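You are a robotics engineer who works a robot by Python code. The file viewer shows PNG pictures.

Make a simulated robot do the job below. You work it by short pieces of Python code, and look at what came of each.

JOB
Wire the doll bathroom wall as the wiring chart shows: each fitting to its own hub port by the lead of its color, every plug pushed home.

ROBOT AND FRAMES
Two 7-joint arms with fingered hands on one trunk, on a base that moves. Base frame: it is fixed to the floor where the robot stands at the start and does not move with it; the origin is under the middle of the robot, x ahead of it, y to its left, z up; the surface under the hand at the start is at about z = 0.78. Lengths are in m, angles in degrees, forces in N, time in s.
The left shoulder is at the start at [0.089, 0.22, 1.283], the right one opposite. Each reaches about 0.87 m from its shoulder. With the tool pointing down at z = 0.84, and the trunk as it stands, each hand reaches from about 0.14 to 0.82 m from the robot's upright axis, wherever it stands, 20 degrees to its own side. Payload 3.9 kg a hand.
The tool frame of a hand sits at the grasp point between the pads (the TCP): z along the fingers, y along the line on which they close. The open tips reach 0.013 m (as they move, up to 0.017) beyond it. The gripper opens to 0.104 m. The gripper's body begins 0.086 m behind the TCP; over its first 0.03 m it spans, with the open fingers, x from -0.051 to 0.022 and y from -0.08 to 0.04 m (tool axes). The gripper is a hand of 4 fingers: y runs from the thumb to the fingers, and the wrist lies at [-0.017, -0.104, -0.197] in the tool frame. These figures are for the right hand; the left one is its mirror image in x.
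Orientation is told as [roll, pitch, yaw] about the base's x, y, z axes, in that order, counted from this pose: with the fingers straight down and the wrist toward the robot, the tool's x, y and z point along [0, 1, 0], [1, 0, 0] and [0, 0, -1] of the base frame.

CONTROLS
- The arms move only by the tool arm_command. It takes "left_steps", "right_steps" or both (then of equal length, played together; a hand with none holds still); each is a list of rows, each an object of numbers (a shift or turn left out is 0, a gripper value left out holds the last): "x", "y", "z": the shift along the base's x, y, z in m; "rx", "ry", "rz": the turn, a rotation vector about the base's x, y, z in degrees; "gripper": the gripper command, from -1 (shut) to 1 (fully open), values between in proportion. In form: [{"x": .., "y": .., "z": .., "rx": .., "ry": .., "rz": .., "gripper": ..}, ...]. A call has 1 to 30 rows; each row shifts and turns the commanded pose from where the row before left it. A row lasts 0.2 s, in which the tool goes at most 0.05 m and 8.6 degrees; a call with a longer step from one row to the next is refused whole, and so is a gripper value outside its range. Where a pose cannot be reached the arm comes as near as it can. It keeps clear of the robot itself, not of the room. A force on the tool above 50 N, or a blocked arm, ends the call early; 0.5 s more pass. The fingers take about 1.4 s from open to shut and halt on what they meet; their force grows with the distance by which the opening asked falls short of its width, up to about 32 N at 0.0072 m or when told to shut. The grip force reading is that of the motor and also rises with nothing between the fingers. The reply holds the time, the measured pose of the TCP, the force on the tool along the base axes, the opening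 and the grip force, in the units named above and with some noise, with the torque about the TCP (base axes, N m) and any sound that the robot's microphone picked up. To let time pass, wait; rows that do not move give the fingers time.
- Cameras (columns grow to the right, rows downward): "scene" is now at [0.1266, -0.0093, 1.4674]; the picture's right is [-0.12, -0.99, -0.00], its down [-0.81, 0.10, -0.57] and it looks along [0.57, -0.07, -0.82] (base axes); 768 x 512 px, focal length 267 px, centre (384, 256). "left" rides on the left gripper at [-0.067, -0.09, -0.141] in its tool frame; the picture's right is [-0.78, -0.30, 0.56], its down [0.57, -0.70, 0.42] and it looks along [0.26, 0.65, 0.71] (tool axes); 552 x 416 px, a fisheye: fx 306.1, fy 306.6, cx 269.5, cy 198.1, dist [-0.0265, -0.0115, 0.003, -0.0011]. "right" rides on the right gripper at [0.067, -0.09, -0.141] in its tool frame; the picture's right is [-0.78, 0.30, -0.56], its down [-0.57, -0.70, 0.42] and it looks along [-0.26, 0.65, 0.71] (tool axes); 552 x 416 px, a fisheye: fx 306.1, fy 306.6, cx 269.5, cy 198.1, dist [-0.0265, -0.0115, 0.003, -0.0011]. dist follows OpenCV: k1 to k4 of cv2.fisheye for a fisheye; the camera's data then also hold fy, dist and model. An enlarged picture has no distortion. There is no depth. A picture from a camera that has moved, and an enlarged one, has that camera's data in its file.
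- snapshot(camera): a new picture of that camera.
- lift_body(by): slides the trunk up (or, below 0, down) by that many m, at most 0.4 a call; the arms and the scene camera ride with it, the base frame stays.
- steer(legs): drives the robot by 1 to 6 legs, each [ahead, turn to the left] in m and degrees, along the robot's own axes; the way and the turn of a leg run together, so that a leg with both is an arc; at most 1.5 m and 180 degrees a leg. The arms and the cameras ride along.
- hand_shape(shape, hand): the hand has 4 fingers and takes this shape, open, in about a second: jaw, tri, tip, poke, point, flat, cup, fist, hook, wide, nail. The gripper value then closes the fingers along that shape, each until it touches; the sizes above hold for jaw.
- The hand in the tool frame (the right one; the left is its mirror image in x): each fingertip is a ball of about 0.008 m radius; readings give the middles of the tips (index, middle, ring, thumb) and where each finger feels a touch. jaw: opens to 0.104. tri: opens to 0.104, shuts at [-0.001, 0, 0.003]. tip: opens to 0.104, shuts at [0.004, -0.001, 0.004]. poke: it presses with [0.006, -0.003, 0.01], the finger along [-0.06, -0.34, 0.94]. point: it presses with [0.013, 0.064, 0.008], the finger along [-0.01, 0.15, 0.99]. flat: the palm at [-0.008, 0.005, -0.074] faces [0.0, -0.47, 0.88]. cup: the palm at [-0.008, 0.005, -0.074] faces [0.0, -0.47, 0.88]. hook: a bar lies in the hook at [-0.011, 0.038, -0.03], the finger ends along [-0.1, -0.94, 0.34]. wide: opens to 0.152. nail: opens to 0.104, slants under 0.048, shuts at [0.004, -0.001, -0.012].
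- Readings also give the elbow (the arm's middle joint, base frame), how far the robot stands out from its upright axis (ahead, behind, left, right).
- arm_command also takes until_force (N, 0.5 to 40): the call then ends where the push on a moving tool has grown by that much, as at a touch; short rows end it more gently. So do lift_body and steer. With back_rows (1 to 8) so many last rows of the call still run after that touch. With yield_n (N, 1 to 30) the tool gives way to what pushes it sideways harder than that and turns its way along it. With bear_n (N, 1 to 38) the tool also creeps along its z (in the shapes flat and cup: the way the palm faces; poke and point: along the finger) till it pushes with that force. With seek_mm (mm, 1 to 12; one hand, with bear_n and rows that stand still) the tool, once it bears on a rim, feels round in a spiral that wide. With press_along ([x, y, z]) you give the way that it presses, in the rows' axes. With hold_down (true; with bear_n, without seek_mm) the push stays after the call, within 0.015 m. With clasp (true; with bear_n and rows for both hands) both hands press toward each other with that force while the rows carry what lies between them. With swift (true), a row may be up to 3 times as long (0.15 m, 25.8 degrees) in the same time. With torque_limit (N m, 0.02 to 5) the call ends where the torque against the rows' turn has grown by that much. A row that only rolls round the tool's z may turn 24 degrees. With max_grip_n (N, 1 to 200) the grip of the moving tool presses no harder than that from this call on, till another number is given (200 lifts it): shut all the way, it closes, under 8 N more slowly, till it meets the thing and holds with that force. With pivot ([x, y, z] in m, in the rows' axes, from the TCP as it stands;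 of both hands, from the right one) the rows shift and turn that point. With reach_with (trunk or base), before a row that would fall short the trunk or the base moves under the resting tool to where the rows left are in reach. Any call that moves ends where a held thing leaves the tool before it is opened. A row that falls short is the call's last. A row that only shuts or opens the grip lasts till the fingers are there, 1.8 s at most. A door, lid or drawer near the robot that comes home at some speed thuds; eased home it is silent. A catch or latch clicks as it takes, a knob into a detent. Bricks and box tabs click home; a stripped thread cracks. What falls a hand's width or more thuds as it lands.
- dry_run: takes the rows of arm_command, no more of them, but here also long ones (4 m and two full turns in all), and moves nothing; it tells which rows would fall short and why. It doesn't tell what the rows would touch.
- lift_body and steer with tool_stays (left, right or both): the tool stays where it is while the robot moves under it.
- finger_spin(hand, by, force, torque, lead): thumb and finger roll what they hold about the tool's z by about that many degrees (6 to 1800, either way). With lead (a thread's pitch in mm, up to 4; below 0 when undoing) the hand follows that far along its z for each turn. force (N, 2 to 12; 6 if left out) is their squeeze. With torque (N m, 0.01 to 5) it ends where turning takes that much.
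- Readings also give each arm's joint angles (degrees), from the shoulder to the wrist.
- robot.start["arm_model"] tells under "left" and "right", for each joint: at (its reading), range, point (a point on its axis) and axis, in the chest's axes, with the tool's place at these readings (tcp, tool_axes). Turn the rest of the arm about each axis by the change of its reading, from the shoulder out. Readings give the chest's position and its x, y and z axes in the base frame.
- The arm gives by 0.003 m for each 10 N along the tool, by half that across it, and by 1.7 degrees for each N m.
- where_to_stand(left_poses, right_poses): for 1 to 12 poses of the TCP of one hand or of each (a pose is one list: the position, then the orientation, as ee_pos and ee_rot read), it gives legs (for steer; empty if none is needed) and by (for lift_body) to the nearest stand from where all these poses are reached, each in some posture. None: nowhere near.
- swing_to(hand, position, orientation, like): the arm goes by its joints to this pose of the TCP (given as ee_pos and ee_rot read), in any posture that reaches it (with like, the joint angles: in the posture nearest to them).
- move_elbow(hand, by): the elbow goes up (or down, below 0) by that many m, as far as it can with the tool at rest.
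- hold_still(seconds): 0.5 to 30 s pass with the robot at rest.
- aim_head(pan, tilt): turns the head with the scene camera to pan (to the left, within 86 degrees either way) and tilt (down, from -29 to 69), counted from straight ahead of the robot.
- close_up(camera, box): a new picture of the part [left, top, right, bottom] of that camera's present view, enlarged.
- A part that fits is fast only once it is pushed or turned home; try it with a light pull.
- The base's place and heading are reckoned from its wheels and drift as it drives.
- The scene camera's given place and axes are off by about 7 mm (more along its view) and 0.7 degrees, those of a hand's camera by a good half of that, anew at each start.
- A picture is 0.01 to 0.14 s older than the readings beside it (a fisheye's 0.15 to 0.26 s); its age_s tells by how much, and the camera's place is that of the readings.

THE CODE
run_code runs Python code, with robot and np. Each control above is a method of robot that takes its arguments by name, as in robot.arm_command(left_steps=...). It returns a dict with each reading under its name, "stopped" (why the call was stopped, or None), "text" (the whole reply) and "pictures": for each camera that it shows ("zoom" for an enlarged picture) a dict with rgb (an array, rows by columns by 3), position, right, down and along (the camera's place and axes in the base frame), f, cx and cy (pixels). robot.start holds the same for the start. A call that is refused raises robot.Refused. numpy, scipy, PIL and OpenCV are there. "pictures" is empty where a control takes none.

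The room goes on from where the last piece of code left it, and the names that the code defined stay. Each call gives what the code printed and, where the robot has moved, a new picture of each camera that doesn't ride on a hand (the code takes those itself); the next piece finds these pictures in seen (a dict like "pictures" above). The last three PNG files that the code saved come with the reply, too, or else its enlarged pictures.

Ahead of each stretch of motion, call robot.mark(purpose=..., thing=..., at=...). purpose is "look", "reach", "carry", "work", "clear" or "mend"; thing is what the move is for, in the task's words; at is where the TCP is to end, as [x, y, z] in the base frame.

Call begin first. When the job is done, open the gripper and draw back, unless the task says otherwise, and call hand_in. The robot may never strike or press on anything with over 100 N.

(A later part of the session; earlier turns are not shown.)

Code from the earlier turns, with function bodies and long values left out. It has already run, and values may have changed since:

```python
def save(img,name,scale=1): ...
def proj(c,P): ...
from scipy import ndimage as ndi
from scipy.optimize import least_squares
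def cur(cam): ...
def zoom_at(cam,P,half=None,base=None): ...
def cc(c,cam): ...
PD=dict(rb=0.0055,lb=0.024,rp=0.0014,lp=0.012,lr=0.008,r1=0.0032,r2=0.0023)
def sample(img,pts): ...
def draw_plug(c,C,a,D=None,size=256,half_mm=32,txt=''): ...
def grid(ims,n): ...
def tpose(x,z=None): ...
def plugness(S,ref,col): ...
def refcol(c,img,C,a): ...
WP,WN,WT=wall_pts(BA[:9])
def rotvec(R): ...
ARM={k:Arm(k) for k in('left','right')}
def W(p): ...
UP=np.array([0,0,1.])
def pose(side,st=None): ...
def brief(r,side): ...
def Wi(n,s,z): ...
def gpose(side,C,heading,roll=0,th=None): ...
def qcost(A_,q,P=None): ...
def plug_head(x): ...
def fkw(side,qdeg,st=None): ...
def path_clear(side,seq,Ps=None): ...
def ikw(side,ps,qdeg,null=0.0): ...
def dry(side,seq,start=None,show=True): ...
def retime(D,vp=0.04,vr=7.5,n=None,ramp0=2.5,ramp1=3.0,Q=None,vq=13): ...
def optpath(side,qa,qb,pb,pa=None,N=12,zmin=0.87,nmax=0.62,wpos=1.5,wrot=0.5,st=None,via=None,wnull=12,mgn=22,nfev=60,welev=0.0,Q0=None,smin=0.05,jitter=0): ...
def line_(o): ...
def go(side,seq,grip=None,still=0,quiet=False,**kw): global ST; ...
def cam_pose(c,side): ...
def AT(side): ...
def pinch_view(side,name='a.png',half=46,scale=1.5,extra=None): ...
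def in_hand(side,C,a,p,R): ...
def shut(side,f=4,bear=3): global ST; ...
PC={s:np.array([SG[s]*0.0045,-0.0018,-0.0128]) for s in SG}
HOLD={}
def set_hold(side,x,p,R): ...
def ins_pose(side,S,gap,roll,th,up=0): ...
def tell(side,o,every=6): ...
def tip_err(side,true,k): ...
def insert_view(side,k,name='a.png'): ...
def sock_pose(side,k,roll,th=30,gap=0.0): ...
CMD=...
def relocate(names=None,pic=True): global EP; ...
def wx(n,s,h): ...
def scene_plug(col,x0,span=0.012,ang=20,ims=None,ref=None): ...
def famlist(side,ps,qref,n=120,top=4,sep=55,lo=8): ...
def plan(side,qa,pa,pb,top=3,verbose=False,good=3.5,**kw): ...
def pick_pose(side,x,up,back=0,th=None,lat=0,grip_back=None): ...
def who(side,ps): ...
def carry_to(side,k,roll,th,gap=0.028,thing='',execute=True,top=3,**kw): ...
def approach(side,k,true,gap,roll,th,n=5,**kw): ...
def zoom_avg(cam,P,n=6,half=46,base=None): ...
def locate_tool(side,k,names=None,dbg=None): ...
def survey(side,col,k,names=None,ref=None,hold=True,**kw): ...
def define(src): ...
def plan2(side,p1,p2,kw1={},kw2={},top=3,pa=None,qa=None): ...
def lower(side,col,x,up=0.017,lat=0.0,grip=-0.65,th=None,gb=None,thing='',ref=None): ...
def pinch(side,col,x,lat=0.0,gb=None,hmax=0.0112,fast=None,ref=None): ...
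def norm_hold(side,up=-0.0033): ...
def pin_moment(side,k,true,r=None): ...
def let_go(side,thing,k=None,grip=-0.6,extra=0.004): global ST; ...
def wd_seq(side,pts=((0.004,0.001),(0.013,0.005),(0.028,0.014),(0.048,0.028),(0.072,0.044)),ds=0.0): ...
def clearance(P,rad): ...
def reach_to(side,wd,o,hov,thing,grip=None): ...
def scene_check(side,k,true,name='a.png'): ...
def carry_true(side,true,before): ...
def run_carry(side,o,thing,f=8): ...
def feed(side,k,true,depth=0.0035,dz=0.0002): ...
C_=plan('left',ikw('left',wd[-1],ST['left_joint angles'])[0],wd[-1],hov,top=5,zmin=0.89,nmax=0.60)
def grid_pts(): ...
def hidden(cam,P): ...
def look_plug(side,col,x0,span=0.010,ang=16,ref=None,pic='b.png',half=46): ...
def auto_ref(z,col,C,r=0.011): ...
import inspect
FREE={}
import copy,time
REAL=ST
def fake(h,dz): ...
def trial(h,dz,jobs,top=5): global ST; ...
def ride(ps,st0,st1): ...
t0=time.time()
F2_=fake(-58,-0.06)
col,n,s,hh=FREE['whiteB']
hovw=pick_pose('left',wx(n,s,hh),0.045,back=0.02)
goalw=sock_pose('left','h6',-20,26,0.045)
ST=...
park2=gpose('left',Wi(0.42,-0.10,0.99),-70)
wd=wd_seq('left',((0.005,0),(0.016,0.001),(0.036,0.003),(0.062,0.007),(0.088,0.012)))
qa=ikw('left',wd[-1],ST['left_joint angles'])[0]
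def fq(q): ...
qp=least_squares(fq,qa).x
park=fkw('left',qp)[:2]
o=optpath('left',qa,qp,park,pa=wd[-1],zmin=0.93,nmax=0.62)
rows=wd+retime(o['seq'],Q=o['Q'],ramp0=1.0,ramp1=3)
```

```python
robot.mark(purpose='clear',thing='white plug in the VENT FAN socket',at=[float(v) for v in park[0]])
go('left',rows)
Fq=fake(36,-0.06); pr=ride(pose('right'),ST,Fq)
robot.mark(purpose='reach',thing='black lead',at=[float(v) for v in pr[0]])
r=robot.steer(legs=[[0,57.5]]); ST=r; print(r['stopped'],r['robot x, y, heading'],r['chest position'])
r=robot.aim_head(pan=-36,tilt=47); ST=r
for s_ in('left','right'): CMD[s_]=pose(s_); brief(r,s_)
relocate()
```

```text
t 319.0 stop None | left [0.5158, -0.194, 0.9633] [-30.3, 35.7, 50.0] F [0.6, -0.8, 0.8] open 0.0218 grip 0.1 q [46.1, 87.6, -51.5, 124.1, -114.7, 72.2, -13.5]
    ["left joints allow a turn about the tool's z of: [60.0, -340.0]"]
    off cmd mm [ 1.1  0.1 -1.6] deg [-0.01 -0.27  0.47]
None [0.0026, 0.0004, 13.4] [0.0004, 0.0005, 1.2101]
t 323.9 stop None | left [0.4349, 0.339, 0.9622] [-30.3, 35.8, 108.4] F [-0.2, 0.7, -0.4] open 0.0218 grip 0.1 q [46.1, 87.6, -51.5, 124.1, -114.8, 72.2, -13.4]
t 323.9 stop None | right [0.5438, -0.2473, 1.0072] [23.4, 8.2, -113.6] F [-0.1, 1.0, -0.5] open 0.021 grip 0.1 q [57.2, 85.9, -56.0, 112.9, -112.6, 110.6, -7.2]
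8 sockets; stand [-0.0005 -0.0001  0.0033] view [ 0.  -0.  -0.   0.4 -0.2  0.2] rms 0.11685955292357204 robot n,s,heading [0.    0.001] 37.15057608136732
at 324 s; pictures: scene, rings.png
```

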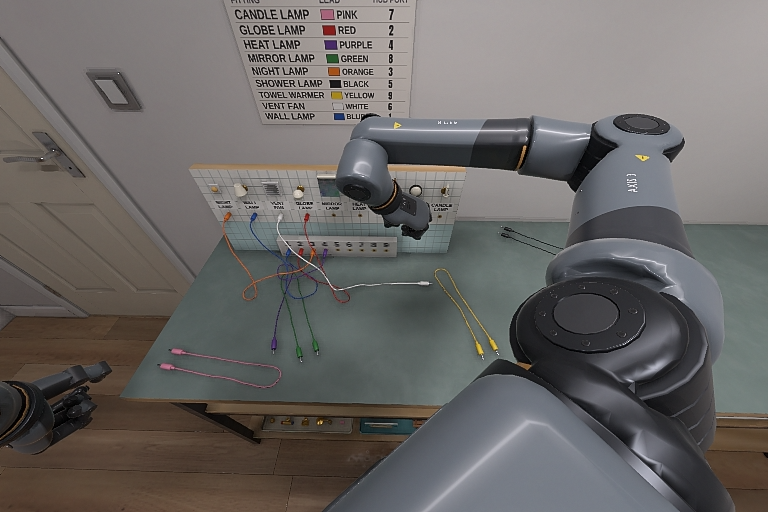

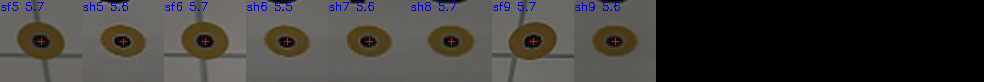

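```python
ims=[]
for nm in('k1','k2','p1','p2'):
    col,n,s,h=FREE[nm]; x=scene_plug(col,wx(n,s,h),ims=ims,ref='auto' if col=='black' else None); FREE[nm]=(col,*W(tpose(x)[0])[:2],plug_head(x))
save(grid(ims,4),'a.png')
save(cur('right')['rgb'],'b.png',1.5)
dbg=[]; true,c1,used,crops=locate_tool('right','f8',dbg=dbg); p,R=cam_pose(cur('right'),'right'); print(used,(W(true[0]-p)*1000).round(2),np.degrees(rotvec(true[1]@R.T)).round(2))
if dbg: save(grid(dbg,3),'c.png')
```

```text
black n,s [ 0.8524 -0.3919] head 59.9 0.52 0.5
black n,s [ 0.8198 -0.3726] head 59.5 0.52 0.45
pink n,s [0.3872 0.5302] head 81.9 0.96 0.8
pink n,s [0.3515 0.5357] head 82.1 0.96 0.77
  grid pts 65 inliers 1.00 median 0.23 rings res mm [ 0.03  0.08 -0.13  0.09  0.12 -0.05] off [ 1.9 -0.   0.5  0.7  0.6 -1.5]
['f8', 'f9', 'f7'] [-1.86 -1.07 -0.05] [-0.02  0.08  0.06]
at 324 s; pictures: a.png, b.png, c.png
```

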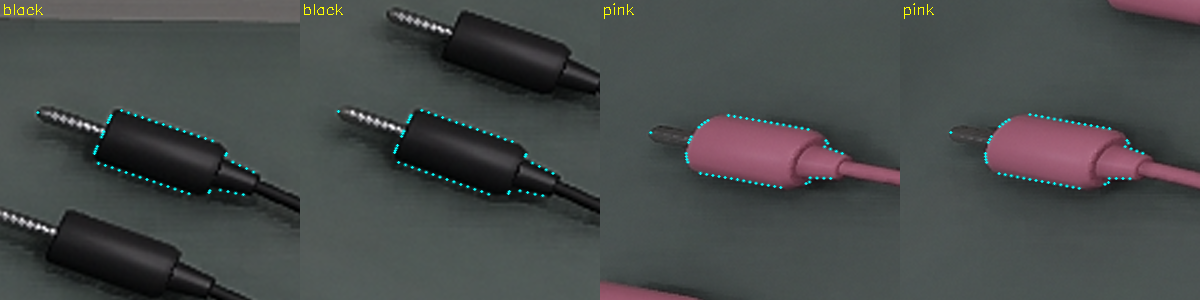

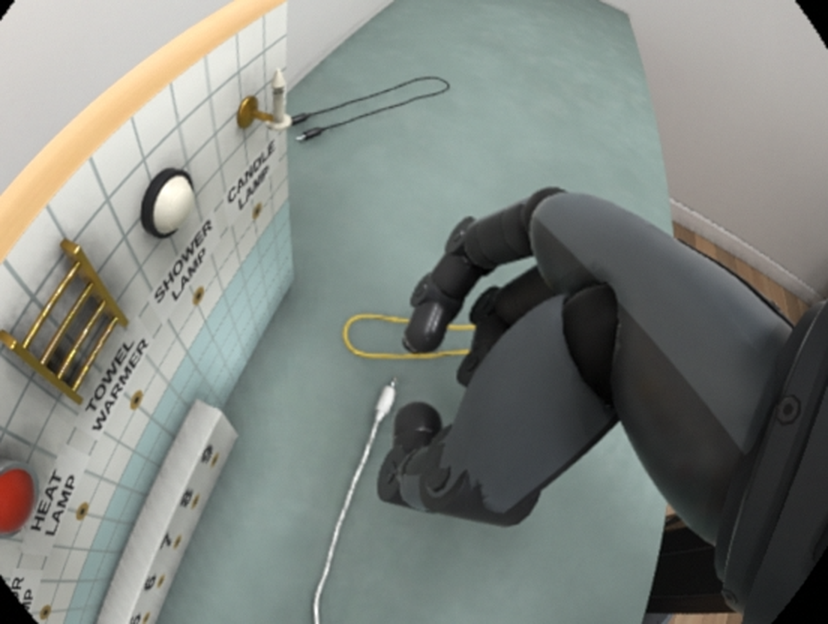

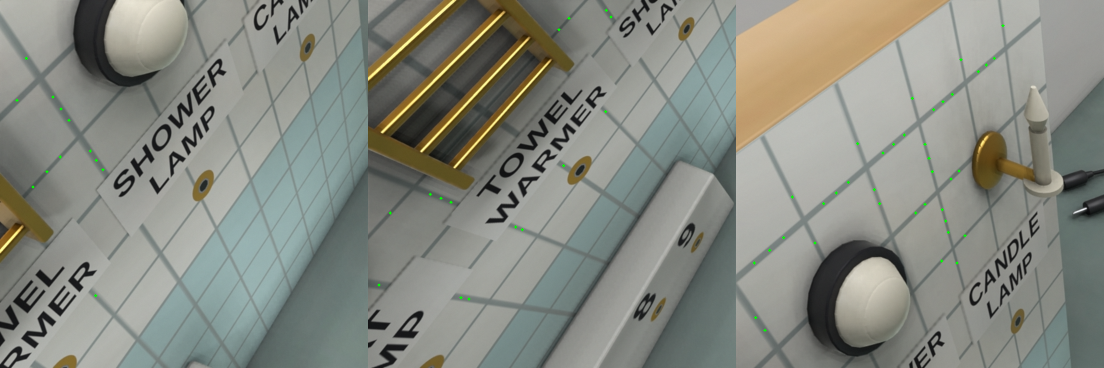

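```python
side='right'; col='black'; pinch_view(side,'a.png',half=60,scale=1.2)
_,n,s,hh=FREE['k2']; x=wx(n,s,hh); BACK=0.007
hov=pick_pose(side,x,0.045,back=0.02)
o1,o2=plan2(side,hov,sock_pose(side,'h5',27,33,0.045),kw1=dict(zmin=0.92,nmax=0.80),kw2=dict(zmin=0.89,nmax=0.56)); tell(side,o1,10)
rows=retime(o1['seq'],Q=o1['Q'],ramp0=2.5,ramp1=4); dry(side,rows)
print(ST['right_opening'],ST['left_opening'])
```

```text
reach ('cost 1.7 mg 5 rows 16 simerr 0.000', [14, 89, -69, 45, -44, 18, -138], [16, 89, -73, 45, -41, 17, -139], 0.034) 
     then ('cost 3.3 mg 25 rows 24 simerr 0.000', [55, 45, -63, 67, -122, 80, 18], [55, 45, -63, 67, -123, 80, 18], 0.012)
cost 1.65 margin 5 {'wall': 0.054, 'lamps': 0.056, 'hub': 0.182, 'room': 0.077, 'table': 0.034, 'plugs': 0.266}
     [ 0.596 -0.006  1.021] head 22 elev -0 [  57   86  -56  113 -113  110   -7]
     [ 0.623 -0.09   0.993] head 26 elev -10 [  48  101  -57  108 -103   94  -27]
     [ 0.645 -0.179  0.98 ] head 30 elev -16 [ 42 112 -61 101 -94  82 -49]
     [ 0.689 -0.255  0.973] head 37 elev -15 [ 38 115 -66  87 -85  70 -71]
     [ 0.748 -0.308  0.958] head 45 elev -9 [ 36 110 -71  71 -75  57 -93]
     [ 0.793 -0.355  0.919] head 54 elev -3 [  29  103  -74   56  -60   40 -116]
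     [ 0.806 -0.396  0.825] head 60 elev -0 [  14   89  -69   45  -44   18 -138]
every row is in reach
0.021 0.0218
at 324 s; pictures: scene, a.png
```

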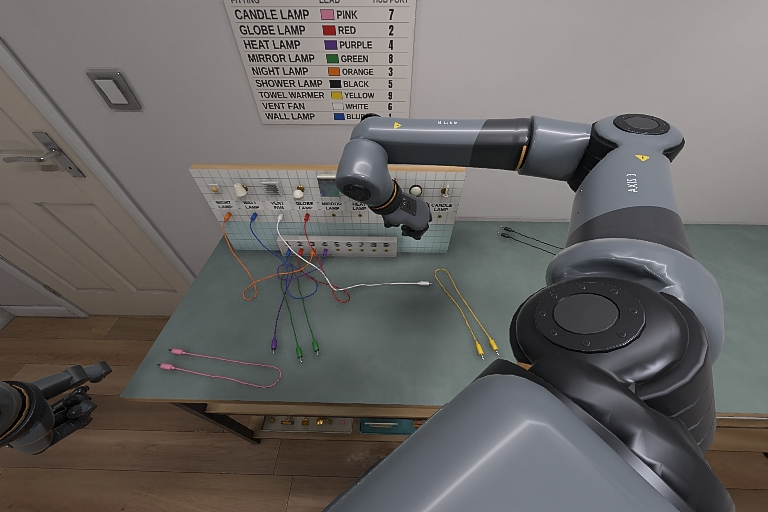

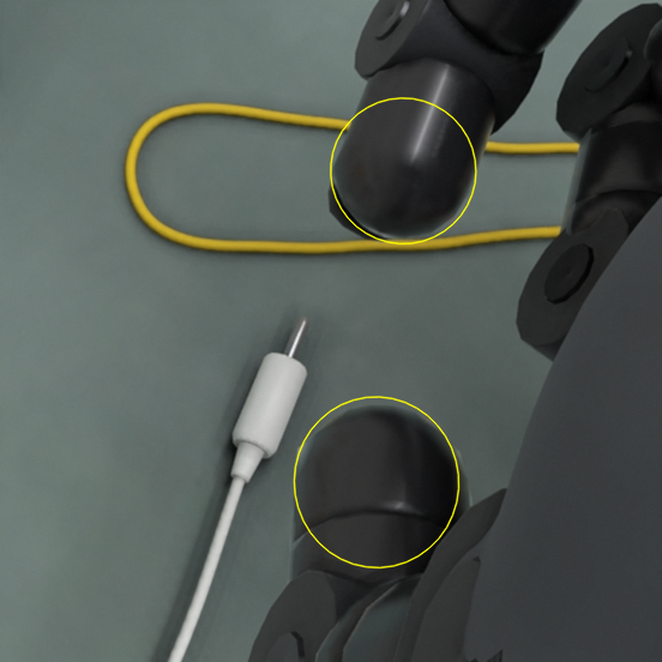

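```python
reach_to(side,[],o1,hov,'black plug')
x,_,_=look_plug(side,col,x); pinch_view(side,'a.png',half=70,scale=1.2)
```

```text
every row is in reach
t 327.7 stop None | right [0.5775, -0.6868, 0.8132] [23.7, 8.3, -75.7] F [0.4, -0.6, -0.7] open 0.021 grip 0.0 q [14.7, 88.9, -70.7, 45.3, -42.9, 17.1, -137.9]
    ["right joints allow a turn about the tool's z of: [40.0, 0.0]"]
    off cmd mm [-0.6  0.8  1.5] deg [0.07 0.06 0.2 ]
plug [ 0.6018 -0.6737] n,s [ 0.8228 -0.3728] head 58.8 inl 0.31 sc 0.54 | pinch rel (fwd,left,up) mm [-27.1   3.1  46.8]
at 328 s; pictures: scene, b.png, a.png
```

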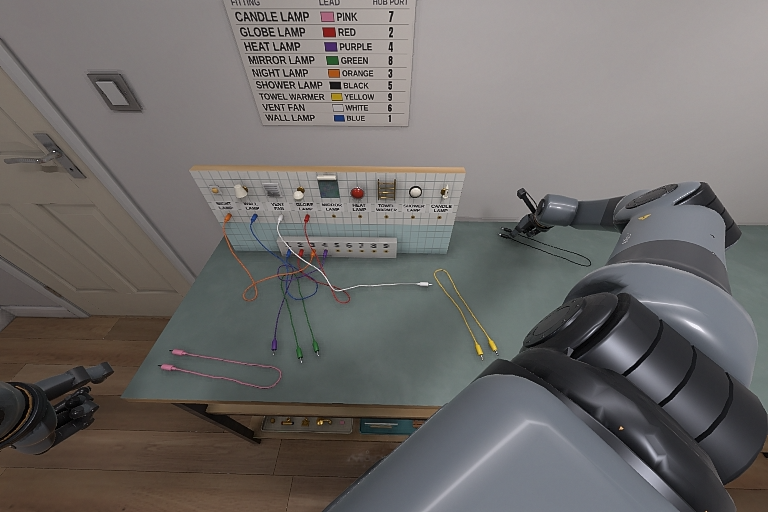

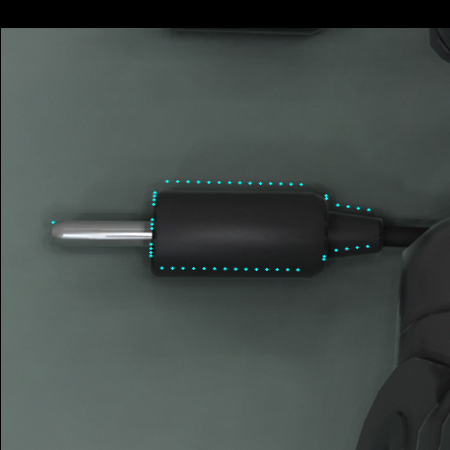

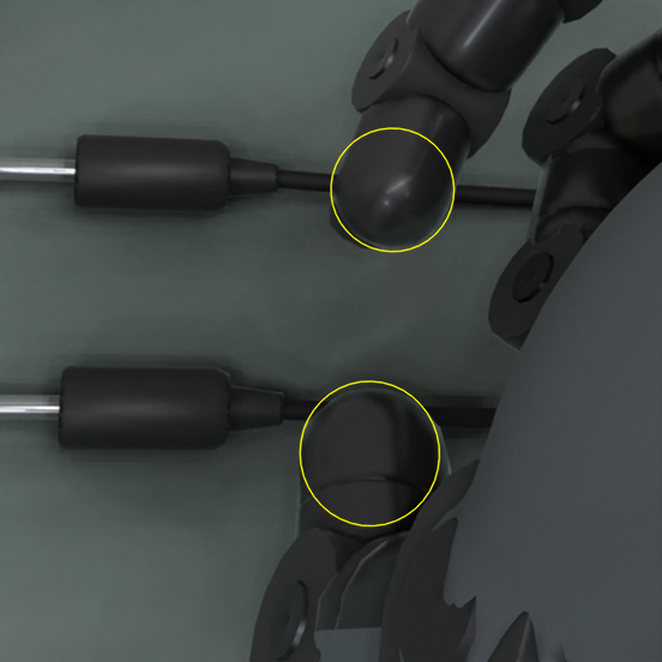

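```python
z=cc(zoom_at(side,tpose(x)[0],half=46,base=cc(cur(side),side)),side); C,a=tpose(x); l=np.cross(UP,a)
P=C+np.linspace(-0.016,0.016,33)[:,None]*l; print(sample(z['rgb'].astype(float),proj(z,P)).round().astype(int).tolist())
```

```text
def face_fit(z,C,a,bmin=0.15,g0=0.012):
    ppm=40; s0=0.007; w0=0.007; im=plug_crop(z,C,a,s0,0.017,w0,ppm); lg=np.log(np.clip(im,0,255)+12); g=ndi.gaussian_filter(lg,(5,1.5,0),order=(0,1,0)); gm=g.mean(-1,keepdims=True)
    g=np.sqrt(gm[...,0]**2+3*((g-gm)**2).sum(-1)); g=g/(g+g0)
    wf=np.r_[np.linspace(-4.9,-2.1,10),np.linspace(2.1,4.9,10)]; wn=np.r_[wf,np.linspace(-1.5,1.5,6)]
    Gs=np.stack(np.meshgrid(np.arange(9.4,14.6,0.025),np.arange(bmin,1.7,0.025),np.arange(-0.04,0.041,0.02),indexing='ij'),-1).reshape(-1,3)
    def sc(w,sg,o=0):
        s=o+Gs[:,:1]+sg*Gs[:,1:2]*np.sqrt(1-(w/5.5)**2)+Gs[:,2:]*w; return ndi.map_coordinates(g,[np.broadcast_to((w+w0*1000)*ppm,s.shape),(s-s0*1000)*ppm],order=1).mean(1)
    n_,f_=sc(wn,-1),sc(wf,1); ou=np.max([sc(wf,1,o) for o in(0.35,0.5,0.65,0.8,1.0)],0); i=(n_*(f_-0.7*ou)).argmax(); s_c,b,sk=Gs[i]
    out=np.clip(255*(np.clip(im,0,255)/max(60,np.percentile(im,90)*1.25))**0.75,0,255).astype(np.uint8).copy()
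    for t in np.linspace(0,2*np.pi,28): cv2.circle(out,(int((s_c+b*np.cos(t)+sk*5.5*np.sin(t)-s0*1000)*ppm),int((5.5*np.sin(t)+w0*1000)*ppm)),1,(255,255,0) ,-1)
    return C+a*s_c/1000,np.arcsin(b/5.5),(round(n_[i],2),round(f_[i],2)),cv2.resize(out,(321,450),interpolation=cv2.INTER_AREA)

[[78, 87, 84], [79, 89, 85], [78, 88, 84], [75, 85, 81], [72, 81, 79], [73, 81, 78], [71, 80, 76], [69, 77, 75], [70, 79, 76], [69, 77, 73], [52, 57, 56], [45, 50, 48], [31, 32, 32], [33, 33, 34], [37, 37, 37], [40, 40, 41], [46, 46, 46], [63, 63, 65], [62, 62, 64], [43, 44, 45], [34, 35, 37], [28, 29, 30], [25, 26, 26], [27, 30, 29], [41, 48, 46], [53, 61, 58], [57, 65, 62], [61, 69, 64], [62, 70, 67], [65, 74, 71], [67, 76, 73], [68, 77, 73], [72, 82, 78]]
at 328 s; pictures: 2024_zoom.png
```

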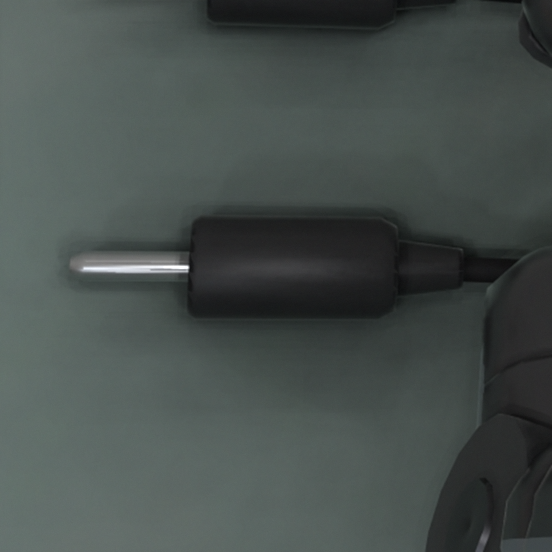

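```python
src=inspect.getsource(plugness).replace("return np.clip((ref.mean()*2.0+8-S.mean(-1))/(ref.mean()*0.9+6),0,1)","m=S.mean(-1); return np.clip((0.095-(S[...,1]-S[...,0])/(m+3))/0.055,0,1)*np.clip((BLK-m)/30,0,1)")
BLK=95; define(src)
x,_,_=look_plug(side,col,x,span=0.004,ang=8)
```

```text
plug [ 0.6009 -0.6725] n,s [ 0.8215 -0.3721] head 59.4 inl 0.65 sc 0.89 | pinch rel (fwd,left,up) mm [-27.1   1.9  46.8]
at 328 s; pictures: b.png
```

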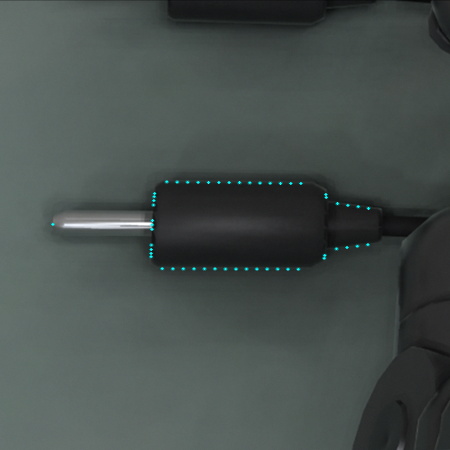

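```python
print(ikw(side,pick_pose(side,x,0.009,lat=0.009),ST['right_joint angles']))
x,_,_=lower(side,col,x,up=0.019,lat=0.003,thing='black plug'); pinch_view(side,'a.png',half=70,scale=1.2)
```

```text
(array([  18.8172,   82.3995,  -74.3105,   39.9616,  -46.4835,   16.0673, -134.5919]), np.float64(9.995635236365607e-05))
t 329.1 stop None | right [0.5944, -0.6762, 0.7841] [23.7, 8.3, -75.7] F [-0.3, 0.9, 0.7] open 0.0176 grip 0.2 q [18.6, 82.0, -72.6, 38.2, -45.5, 17.6, -137.1]
    ["right joints allow a turn about the tool's z of: [30.0, 0.0]"]
    off cmd mm [ 0.6 -1.1  0.2] deg [0.15 0.01 0.33]
plug [ 0.599  -0.6726] n,s [ 0.8198 -0.373 ] head 59.4 inl 0.5 sc 0.7 | pinch rel (fwd,left,up) mm [-5.8  0.6 17.9]
at 329 s; pictures: scene, b.png, a.png
```

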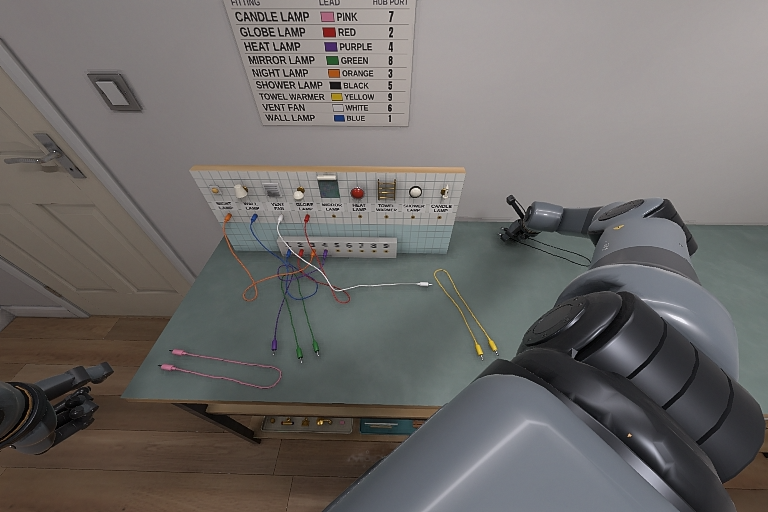

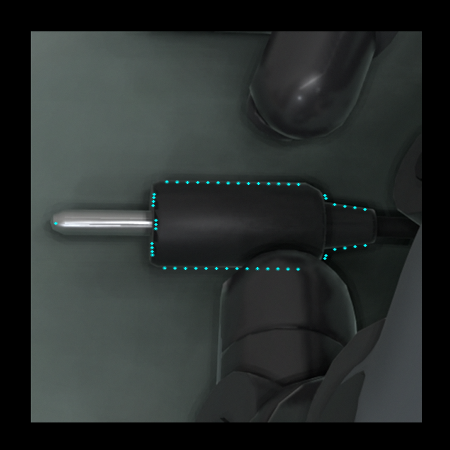

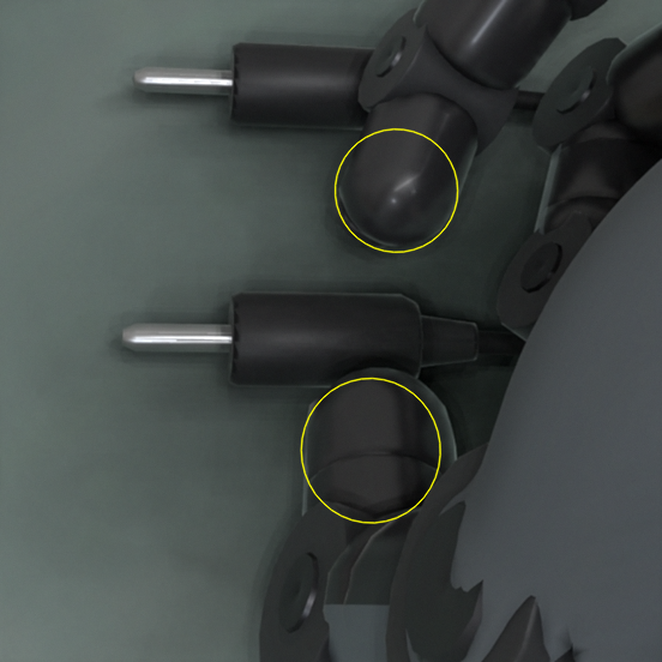

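```python
BACK=0.0074; ok=pinch(side,col,x,lat=0.009); print(ok)
```

```text
t 331.1 stop stopped in row 7 (right hand): the force on the tool changed by as much as was asked; the commanded pose now lies on the row's line, as far along as the tool got | right [0.588, -0.6705, 0.7766] [23.7, 8.3, -75.8] F [-0.8, 0.3, 0.4] open 0.0176 grip 0.1 q [17.8, 82.7, -73.3, 40.6, -46.4, 15.7, -135.1]
    ['right_touch: [[0.0042, 0.0194, -0.0052], -, -, -]', "right joints allow a turn about the tool's z of: [40.0, 0.0]", "stopped in row 7 (right hand): the force on the tool changed by as much as was asked; the commanded pose now lies on the row's line, as far along as the tool got"]
    off cmd mm [0. 0. 0.] deg [0. 0. 0.]
   pinch height mm 11.5 torque [0.0, 0.0, -0.03]
NOT DOWN
False
at 331 s; pictures: scene, a.png
```

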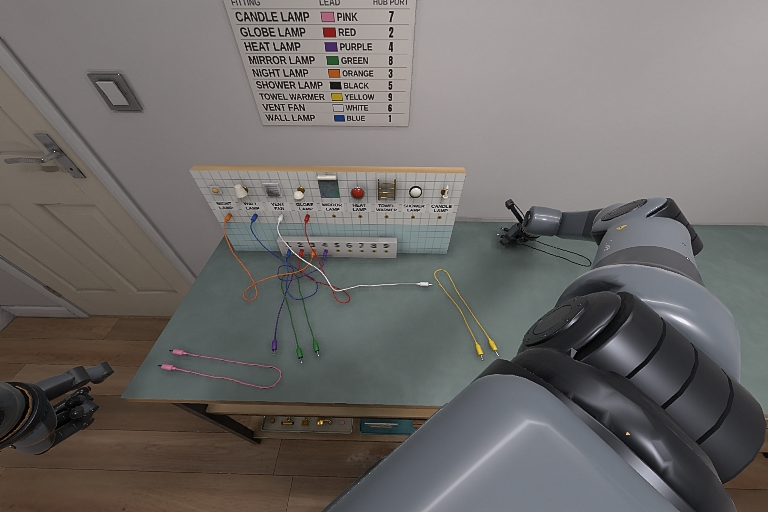

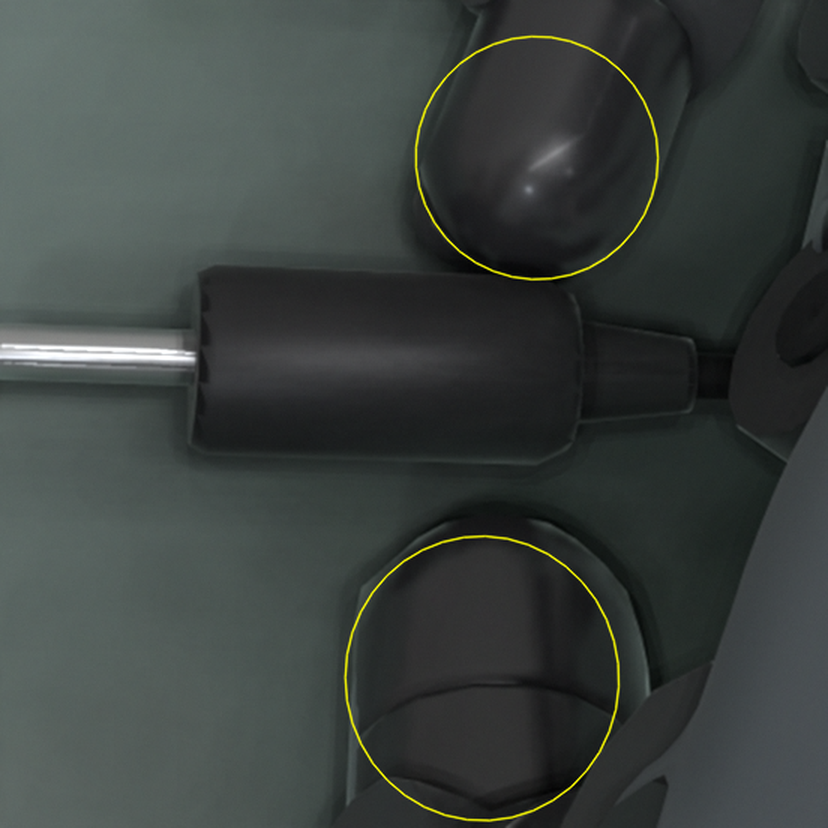

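```python
def finish_pinch(side,col,x,ref=None):
    r=shut(side,5,2.5); p,R=cam_pose(cur(side),side); m=p+R@PC[side]; a=tpose(x)[1]; x0=np.r_[(m+a*BACK)[:2],x[2]]
    x,inl,sc=look_plug(side,col,x0,span=0.004,ang=12,pic='b.png',ref=ref); C,a=tpose(x); set_hold(side,np.r_[C,x[2],0],p,R); in_hand(side,C,a,p,R); pinch_view(side); return x
x=finish_pinch(side,col,x)
```

```text
t 332.7 stop None | right [0.589, -0.6695, 0.7752] [23.8, 8.2, -76.0] F [0.1, 1.0, 3.0] open 0.0066 grip 5.2 q [17.7, 82.4, -73.1, 40.2, -46.3, 15.8, -135.3]
    ['left_mean force: [-0.06, -0.12, -0.2]', 'right_mean force: [0.07, 0.71, 2.74]', 'right_touch: [[0.0046, 0.0032, -0.011], -, -, [0.0004, -0.0077, -0.0079]]', "right joints allow a turn about the tool's z of: [40.0, 0.0]"]
[[0.0084, 0.0086, -0.0113], [-0.0109, -0.0026, -0.0545], [-0.0302, -0.0069, -0.0614], [0.0001, -0.0138, -0.0127]]
   pinch height mm 9.3
plug [ 0.5936 -0.6638] n,s [ 0.8113 -0.3671] head 60.1 inl 0.38 sc 0.65 | pinch rel (fwd,left,up) mm [-7.5 -1.1  9.3]
  plug centre from pinch (fwd,left,up) mm [ 7.5  1.2 -3.3] tilt 25.0 side -0.7
at 333 s; pictures: scene, b.png, a.png
```

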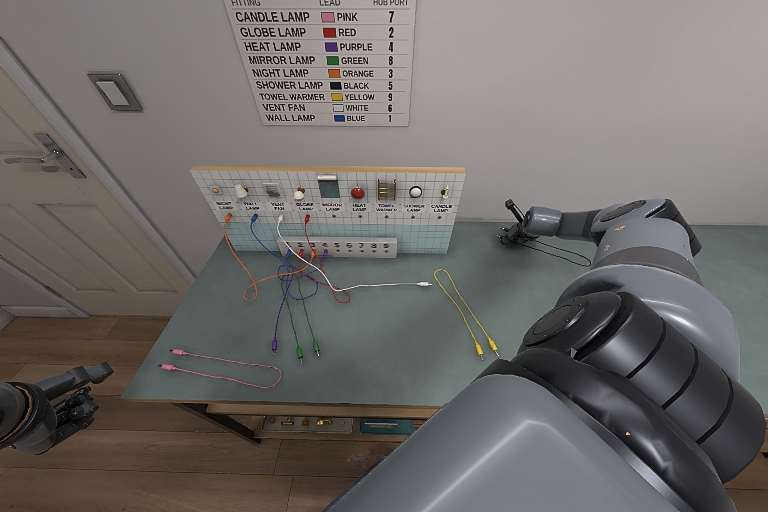

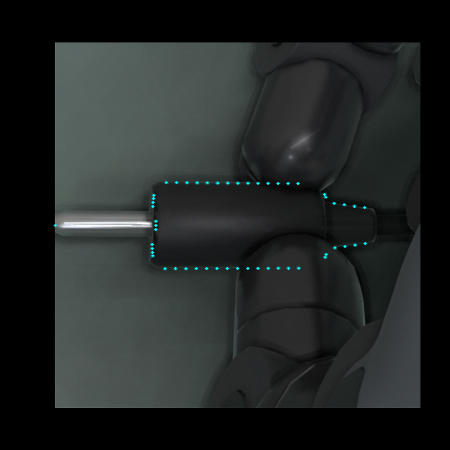

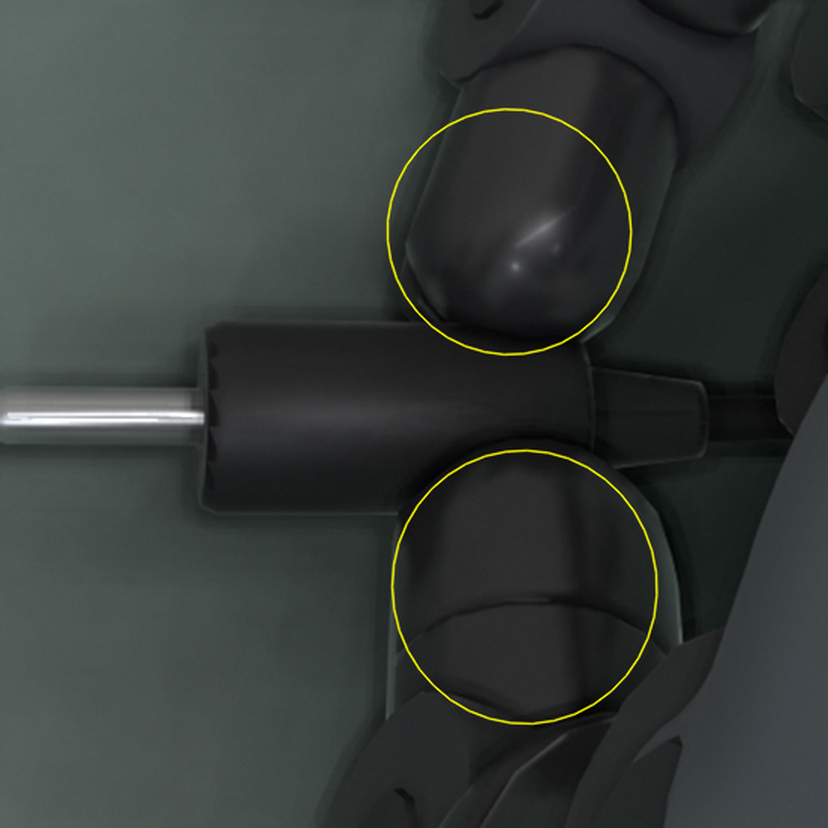

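```python
norm_hold(side); k='h5'; roll=27; th=30
o=carry_to(side,k,roll,th,thing='black plug to hub port 5',execute=False,zmin=0.885,nmax=0.57,via=Wi(0.53,0.0,0.90))
print(o['ok'],len(o['all']))
```

```text
('cost 5.4 mg 22 rows 31 simerr 0.000', [59, 48, -79, 85, 64, -77, -143], [61, 48, -82, 85, 66, -76, -142], 0.009)
     ('cost 3.5 mg 25 rows 25 simerr 0.000', [57, 45, -67, 64, -116, 78, 15], [57, 45, -67, 64, -117, 78, 15], 0.009)
     ('cost 3.5 mg 25 rows 25 simerr 0.000', [57, 45, -67, 64, -116, 78, 15], [57, 45, -67, 64, -117, 78, 15], 0.009)
every row is in reach
cost 3.48 margin 25 {'wall': 0.049, 'lamps': 0.041, 'hub': 0.047, 'room': 0.075, 'table': 0.009, 'plugs': 0.023}
     [ 0.809 -0.375  0.823] head 59 elev 0 [  20   89  -75   47  -49   17 -130]
     [ 0.674 -0.322  0.869] head 58 elev -8 [  22  111  -77   77  -55   41 -116]
     [ 0.576 -0.253  0.9  ] head 57 elev -16 [  23  120  -73   96  -60   55 -100]
     [ 0.524 -0.181  0.917] head 55 elev -21 [ 25 121 -67 107 -65  64 -83]
     [ 0.501 -0.11   0.927] head 52 elev -22 [ 28 116 -60 113 -69  70 -66]
     [ 0.496 -0.045  0.934] head 47 elev -21 [ 32 107 -56 114 -74  75 -49]
     [0.503 0.016 0.934] head 40 elev -18 [ 38  95 -54 112 -79  79 -33]
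     [0.522 0.073 0.927] head 31 elev -15 [ 44  83 -55 106 -86  82 -19]
     [0.551 0.125 0.906] head 21 elev -12 [ 50  71 -58  97 -94  83  -6]
     [0.593 0.167 0.869] head 9 elev -6 [  54   58  -62   83 -104   82    5]
     [0.65  0.187 0.813] head -3 elev 4 [  57   45  -67   64 -116   78   15]
True 33
at 333 s; pictures: scene
```

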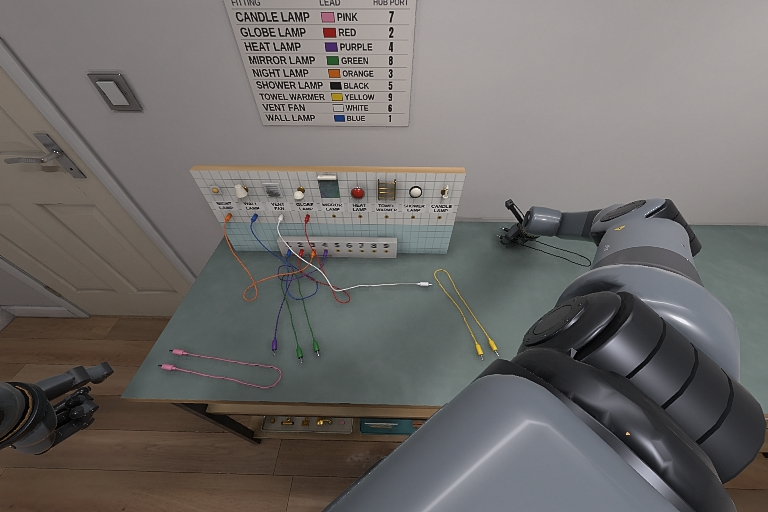

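```python
o=carry_to(side,k,roll,th,thing='black plug to hub port 5',top=2,zmin=0.90,nmax=0.575)
save(cur(side)['rgb'],'b.png',1.5)
```

```text
('cost 5.1 mg 21 rows 30 simerr 0.000', [57, 47, -77, 85, 62, -78, -143], [59, 48, -80, 85, 64, -77, -143], 0.009)
     ('cost 3.1 mg 24 rows 23 simerr 0.000', [55, 45, -63, 64, -119, 80, 14], [55, 44, -63, 64, -120, 80, 14], 0.009)
every row is in reach
cost 3.08 margin 24 {'wall': 0.049, 'lamps': 0.032, 'hub': 0.047, 'room': 0.075, 'table': 0.009, 'plugs': 0.023}
     [ 0.809 -0.375  0.823] head 59 elev 0 [  20   89  -75   47  -49   17 -130]
     [ 0.696 -0.339  0.866] head 57 elev -8 [  22  109  -78   72  -55   38 -116]
     [ 0.608 -0.291  0.901] head 54 elev -15 [  23  120  -74   91  -62   52 -101]
     [ 0.565 -0.23   0.917] head 51 elev -20 [ 24 123 -68 102 -68  60 -84]
     [ 0.55  -0.165  0.923] head 47 elev -20 [ 27 119 -61 108 -74  66 -67]
     [ 0.55  -0.098  0.926] head 41 elev -18 [ 30 111 -56 110 -79  71 -50]
     [ 0.558 -0.033  0.927] head 35 elev -14 [ 35 100 -53 109 -86  76 -35]
     [0.57  0.032 0.921] head 28 elev -10 [ 41  87 -53 105 -93  80 -20]
     [0.589 0.094 0.903] head 19 elev -7 [  47   74  -56   97 -101   82   -7]
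     [0.62  0.146 0.863] head 8 elev -3 [  51   60  -59   83 -109   82    4]
     [0.65  0.187 0.813] head -3 elev 4 [  55   45  -63   64 -119   80   14]
t 339.9 stop None | right [0.6743, -0.0881, 0.8009] [16.6, 34.7, -139.8] F [-0.7, -0.3, -0.9] open 0.0042 grip 3.9 q [55.6, 44.8, -63.9, 64.3, -118.7, 79.7, 14.4]
    ['right_touch: [[0.005, 0.0036, -0.0098], -, -, [0.0021, -0.0075, -0.009]]', "right joints allow a turn about the tool's z of: [280.0, -130.0]"]
    off cmd mm [-0.4 -0.2  0.2] deg [0.01 0.16 0.28]
at 340 s; pictures: scene, b.png
```

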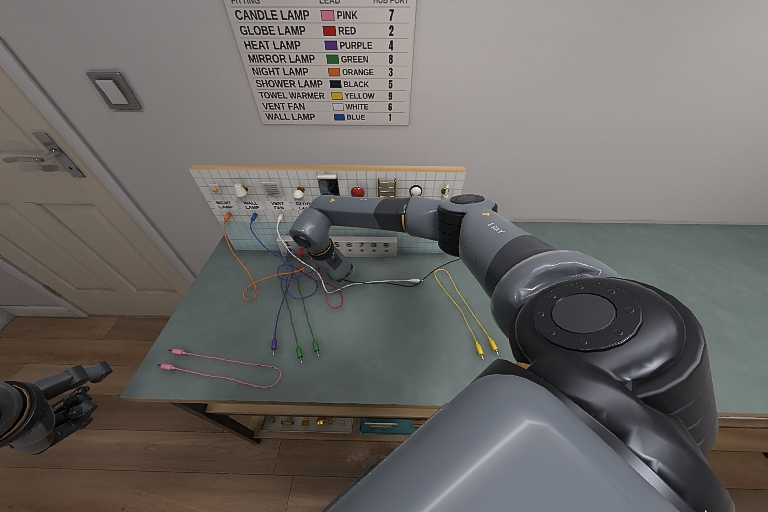

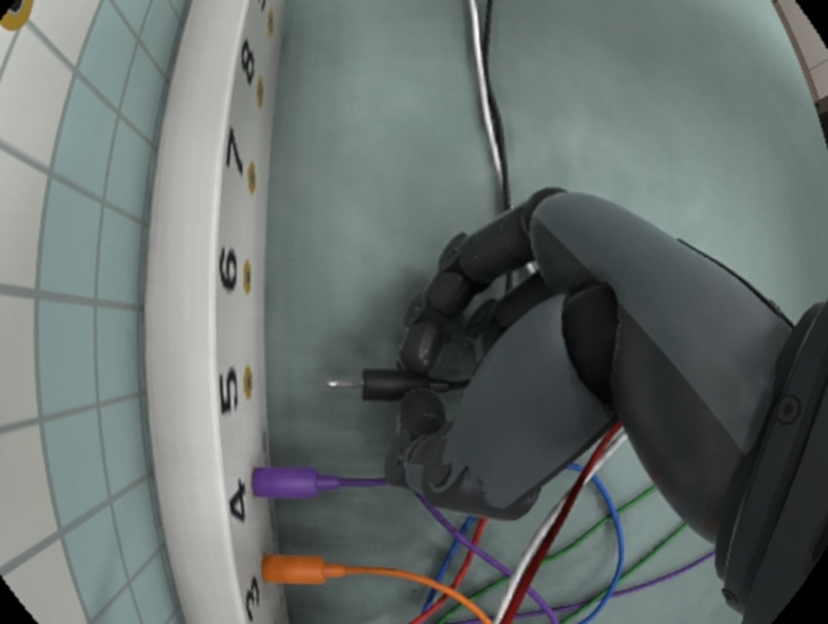

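```python
z,p,R,tips=pinch_view(side,'a.png',half=56); print(ST['right_fingertips'])
ref=refcol(z,z['rgb'].astype(float),p+R@HOLD[side]['C']+R@HOLD[side]['a']*0.005,R@HOLD[side]['a']); print(ref)
H0_=copy.deepcopy(HOLD[side])
true=survey(side,col,k,ref=ref,bmin=0.15)
```

```text
[[0.0084, 0.0078, -0.0108], [-0.0106, -0.0017, -0.0544], [-0.0302, -0.0051, -0.0628], [0.0001, -0.0138, -0.0127]]
[43.1828 44.7177 45.0416]
  grid pts 224 inliers 0.93 median 0.10 rings res mm [ 0.04  0.05 -0.    0.1  -0.01  0.19] off [ 1.1  0.6  0.5  1.7 -0.3  0.6]
  plug centre from pinch (fwd,left,up) mm [ 8.2  1.4 -3.3] tilt 23.9 side -1.5
  fit [0.25] coarse 0.63 face alpha 5.5 (np.float64(0.84), np.float64(0.56)) res mm side 0.00 {4: [-0.11, -0.39, 0.38, 0.34], 5: [0.01]} prior [-0.   0.1 -0.3]
  rings ['h5', 'h6', 'h7'] tip - socket (n,s,z) mm [-28.     0.56   0.76] axis yaw -1.9 elev 5.5 camera [-42. -18. 163.]
at 340 s; pictures: a.png, survey.png
```

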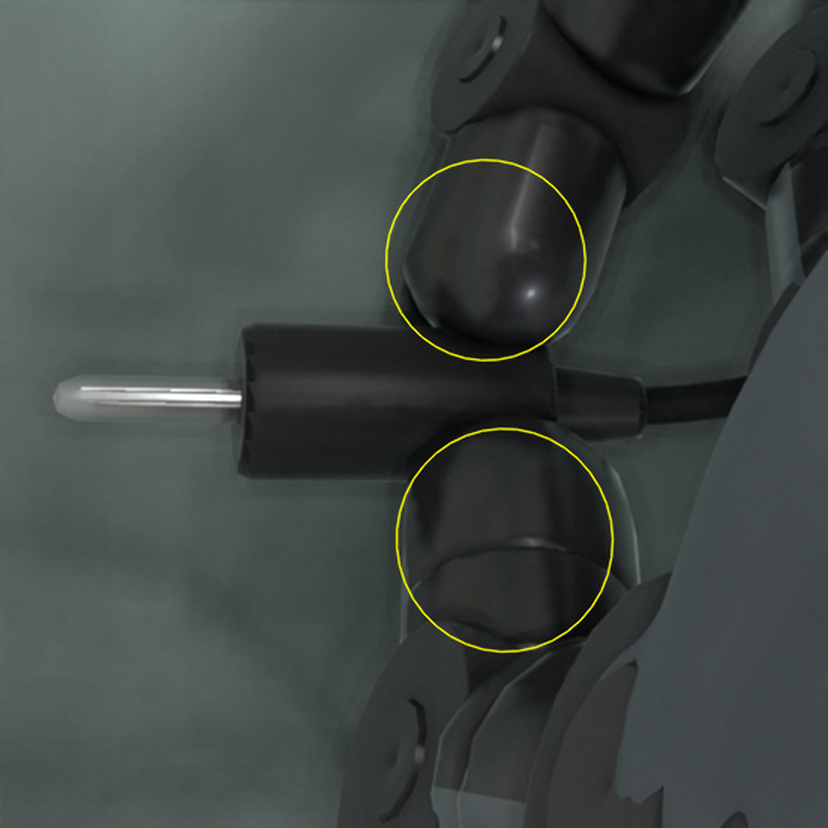

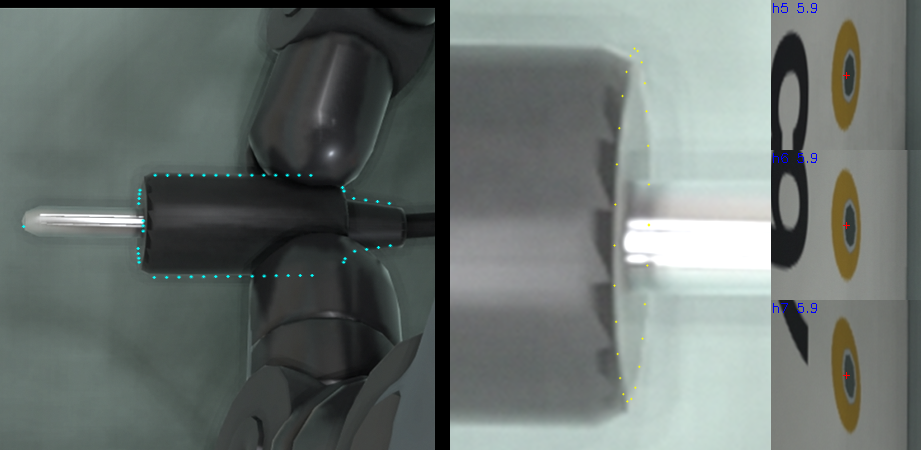

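```python
def centre_hold(side,pic='a.png',apply=True):
    b=cur(side); p,R=cam_pose(b,side); H=HOLD[side]; C=p+R@H['C']; a=R@H['a']
    z=cc(zoom_avg(side,C+a*0.006,n=3,half=52,base=cc(b,side)),side); v=C-z['position']; w=np.cross(v,a); w/=np.linalg.norm(w)
    ws=np.arange(-0.008,0.00801,0.00004); img=np.log(z['rgb'].astype(float)+10); out=[]
    for s0,s1,r0,r1 in((0.003,0.0065,5.2,6.3),(0.0065,0.010,5.2,6.3),(0.0135,0.017,1.3,2.1),(0.017,0.0205,1.3,2.1),(0.0205,0.0235,1.3,2.1),(-0.019,-0.0145,1.9,3.4)):
        P=C+np.linspace(s0,s1,14)[:,None,None]*a+ws[None,:,None]*w; pr=sample(img,proj(z,P.reshape(-1,3))).reshape(14,len(ws),3).mean(0)
        g=ndi.gaussian_filter1d(pr,2.5,axis=0,order=1); gm=g.mean(1,keepdims=True); g=np.sqrt(gm[:,0]**2+12*((g-gm)**2).sum(1)); g=g/(g+0.02)
        cs,rs=np.meshgrid(np.arange(-1.3,1.301,0.02),np.arange(r0,r1,0.02),indexing='ij'); sc=np.interp(cs+rs,ws*1000,g)*np.interp(cs-rs,ws*1000,g); i=np.unravel_index(sc.argmax(),sc.shape)
        out.append(((s0+s1)*500,cs[i],rs[i],sc[i]))
    out=np.array(out); print(out.round(2).tolist())
    s=least_squares(lambda x:(x[0]+x[1]*out[:,0]-out[:,1])*np.sqrt(out[:,3])*[1,1,1,1,1,0.5]/0.06,[0,0],loss='cauchy'); print('shift mm %.2f turn %.2f'%(s.x[0],np.degrees(s.x[1])))
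    C2=C+w*s.x[0]/1000; a2=a+w*s.x[1]; a2/=np.linalg.norm(a2)
    if apply: HOLD[side]=dict(C=R.T@(C2-p),a=R.T@a2); HOLD[side]['tip']=HOLD[side]['C']+HOLD[side]['a']*(PD['lb']/2+PD['lp'])
    z8=dict(z); z8['rgb']=np.clip(z['rgb']*1.6,0,255).astype(np.uint8); save(draw_plug(z8,C2,a2,size=800,half_mm=28),pic); in_hand(side,C2,a2,p,R)
centre_hold(side); print(tip_err(side,true,k)*1000)
```

```text
[[4.75, 0.22, 5.78, 0.5], [8.25, 0.32, 5.8, 0.5], [15.25, 0.02, 1.3, 0.29], [18.75, 0.26, 1.3, 0.27], [22.0, 0.14, 1.34, 0.33], [-16.75, -0.28, 2.4, 0.39]]
shift mm 0.23 turn -0.10
  plug centre from pinch (fwd,left,up) mm [ 8.2  1.2 -3.2] tilt 24.0 side -1.6
[-28.001    0.3791   0.7429]
at 340 s; pictures: a.png
```

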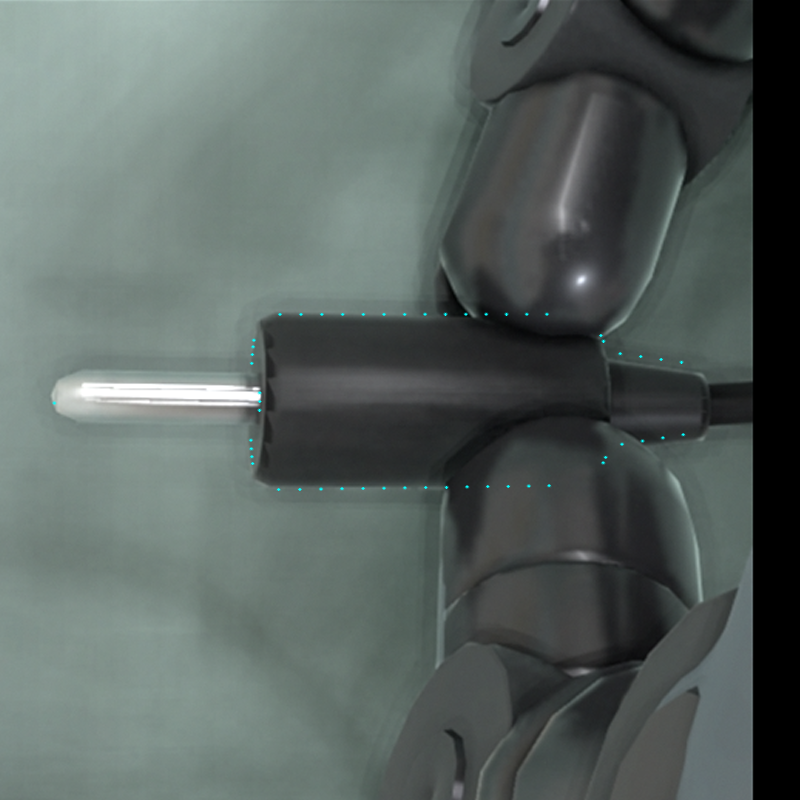

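```python
def turn_hold(side,dw=0,deg=0):
    b=cur(side); p,R=cam_pose(b,side); H=HOLD[side]; C=p+R@H['C']; a=R@H['a']; w=np.cross(C-cc(b,side)['position'],a); w/=np.linalg.norm(w)
    a2=a+w*np.radians(deg); a2/=np.linalg.norm(a2); HOLD[side]=dict(C=R.T@(C+w*dw-p),a=R.T@a2); HOLD[side]['tip']=HOLD[side]['C']+HOLD[side]['a']*(PD['lb']/2+PD['lp'])
turn_hold(side,-0.00003,0.6)
print(who(side,ins_pose(side,WP[k],0.004,roll,th)),who(side,ins_pose(side,WP[k],-0.0035,roll,th)),who(side,ins_pose(side,WP[k],-0.014,roll,th+6)))
robot.mark(purpose='carry',thing='black plug to hub port 5',at=[float(v) for v in ins_pose(side,WP[k],0.004,roll,th)[0]])
approach(side,k,true,0.004,roll,th,n=6,until_force=2.5)
true=survey(side,col,k,hold=False); centre_hold(side,apply=False); insert_view(side,k,'b.png')
```

```text
[(8, 1, 'table'), (9, 3, 'plugs'), (12, 5, 'table')] [(7, 3, 'plugs'), (8, 1, 'table'), (10, 9, 'lamps')] [(4, 1, 'table'), (4, 3, 'plugs'), (4, 5, 'table')]
t 341.4 stop None | right [0.6967, -0.0969, 0.7996] [16.5, 34.7, -140.4] F [-0.9, -0.7, 0.2] open 0.0042 grip 4.0 q [56.8, 42.8, -63.4, 57.5, -118.2, 78.4, 10.3]
    ['right_touch: [[0.0045, 0.0036, -0.0107], -, -, [0.0018, -0.0086, -0.0087]]', "right joints allow a turn about the tool's z of: [270.0, -130.0]"]
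    off cmd mm [-0.   0.6 -0.3] deg [0.07 0.32 0.2 ]
  grid pts 213 inliers 1.00 median 0.07 rings res mm [] off [ 3.4 -0.5  0.8  0.1 -0.5  2.1]
  rings [] tip - socket (n,s,z) mm [-6.33 -0.2  -1.5 ] axis yaw -2.8 elev 5.4 camera [-21. -18. 161.]
[[4.75, -0.48, 5.72, 0.43], [8.25, -0.44, 5.72, 0.42], [15.25, -0.84, 1.32, 0.48], [18.75, -0.82, 1.3, 0.52], [22.0, -0.8, 1.32, 0.51], [-16.75, -0.58, 2.38, 0.39]]
shift mm -0.42 turn -1.08
  plug centre from pinch (fwd,left,up) mm [ 8.2  1.6 -3.4] tilt 24.1 side -2.1
at 341 s; pictures: scene, a.png, b.png
```

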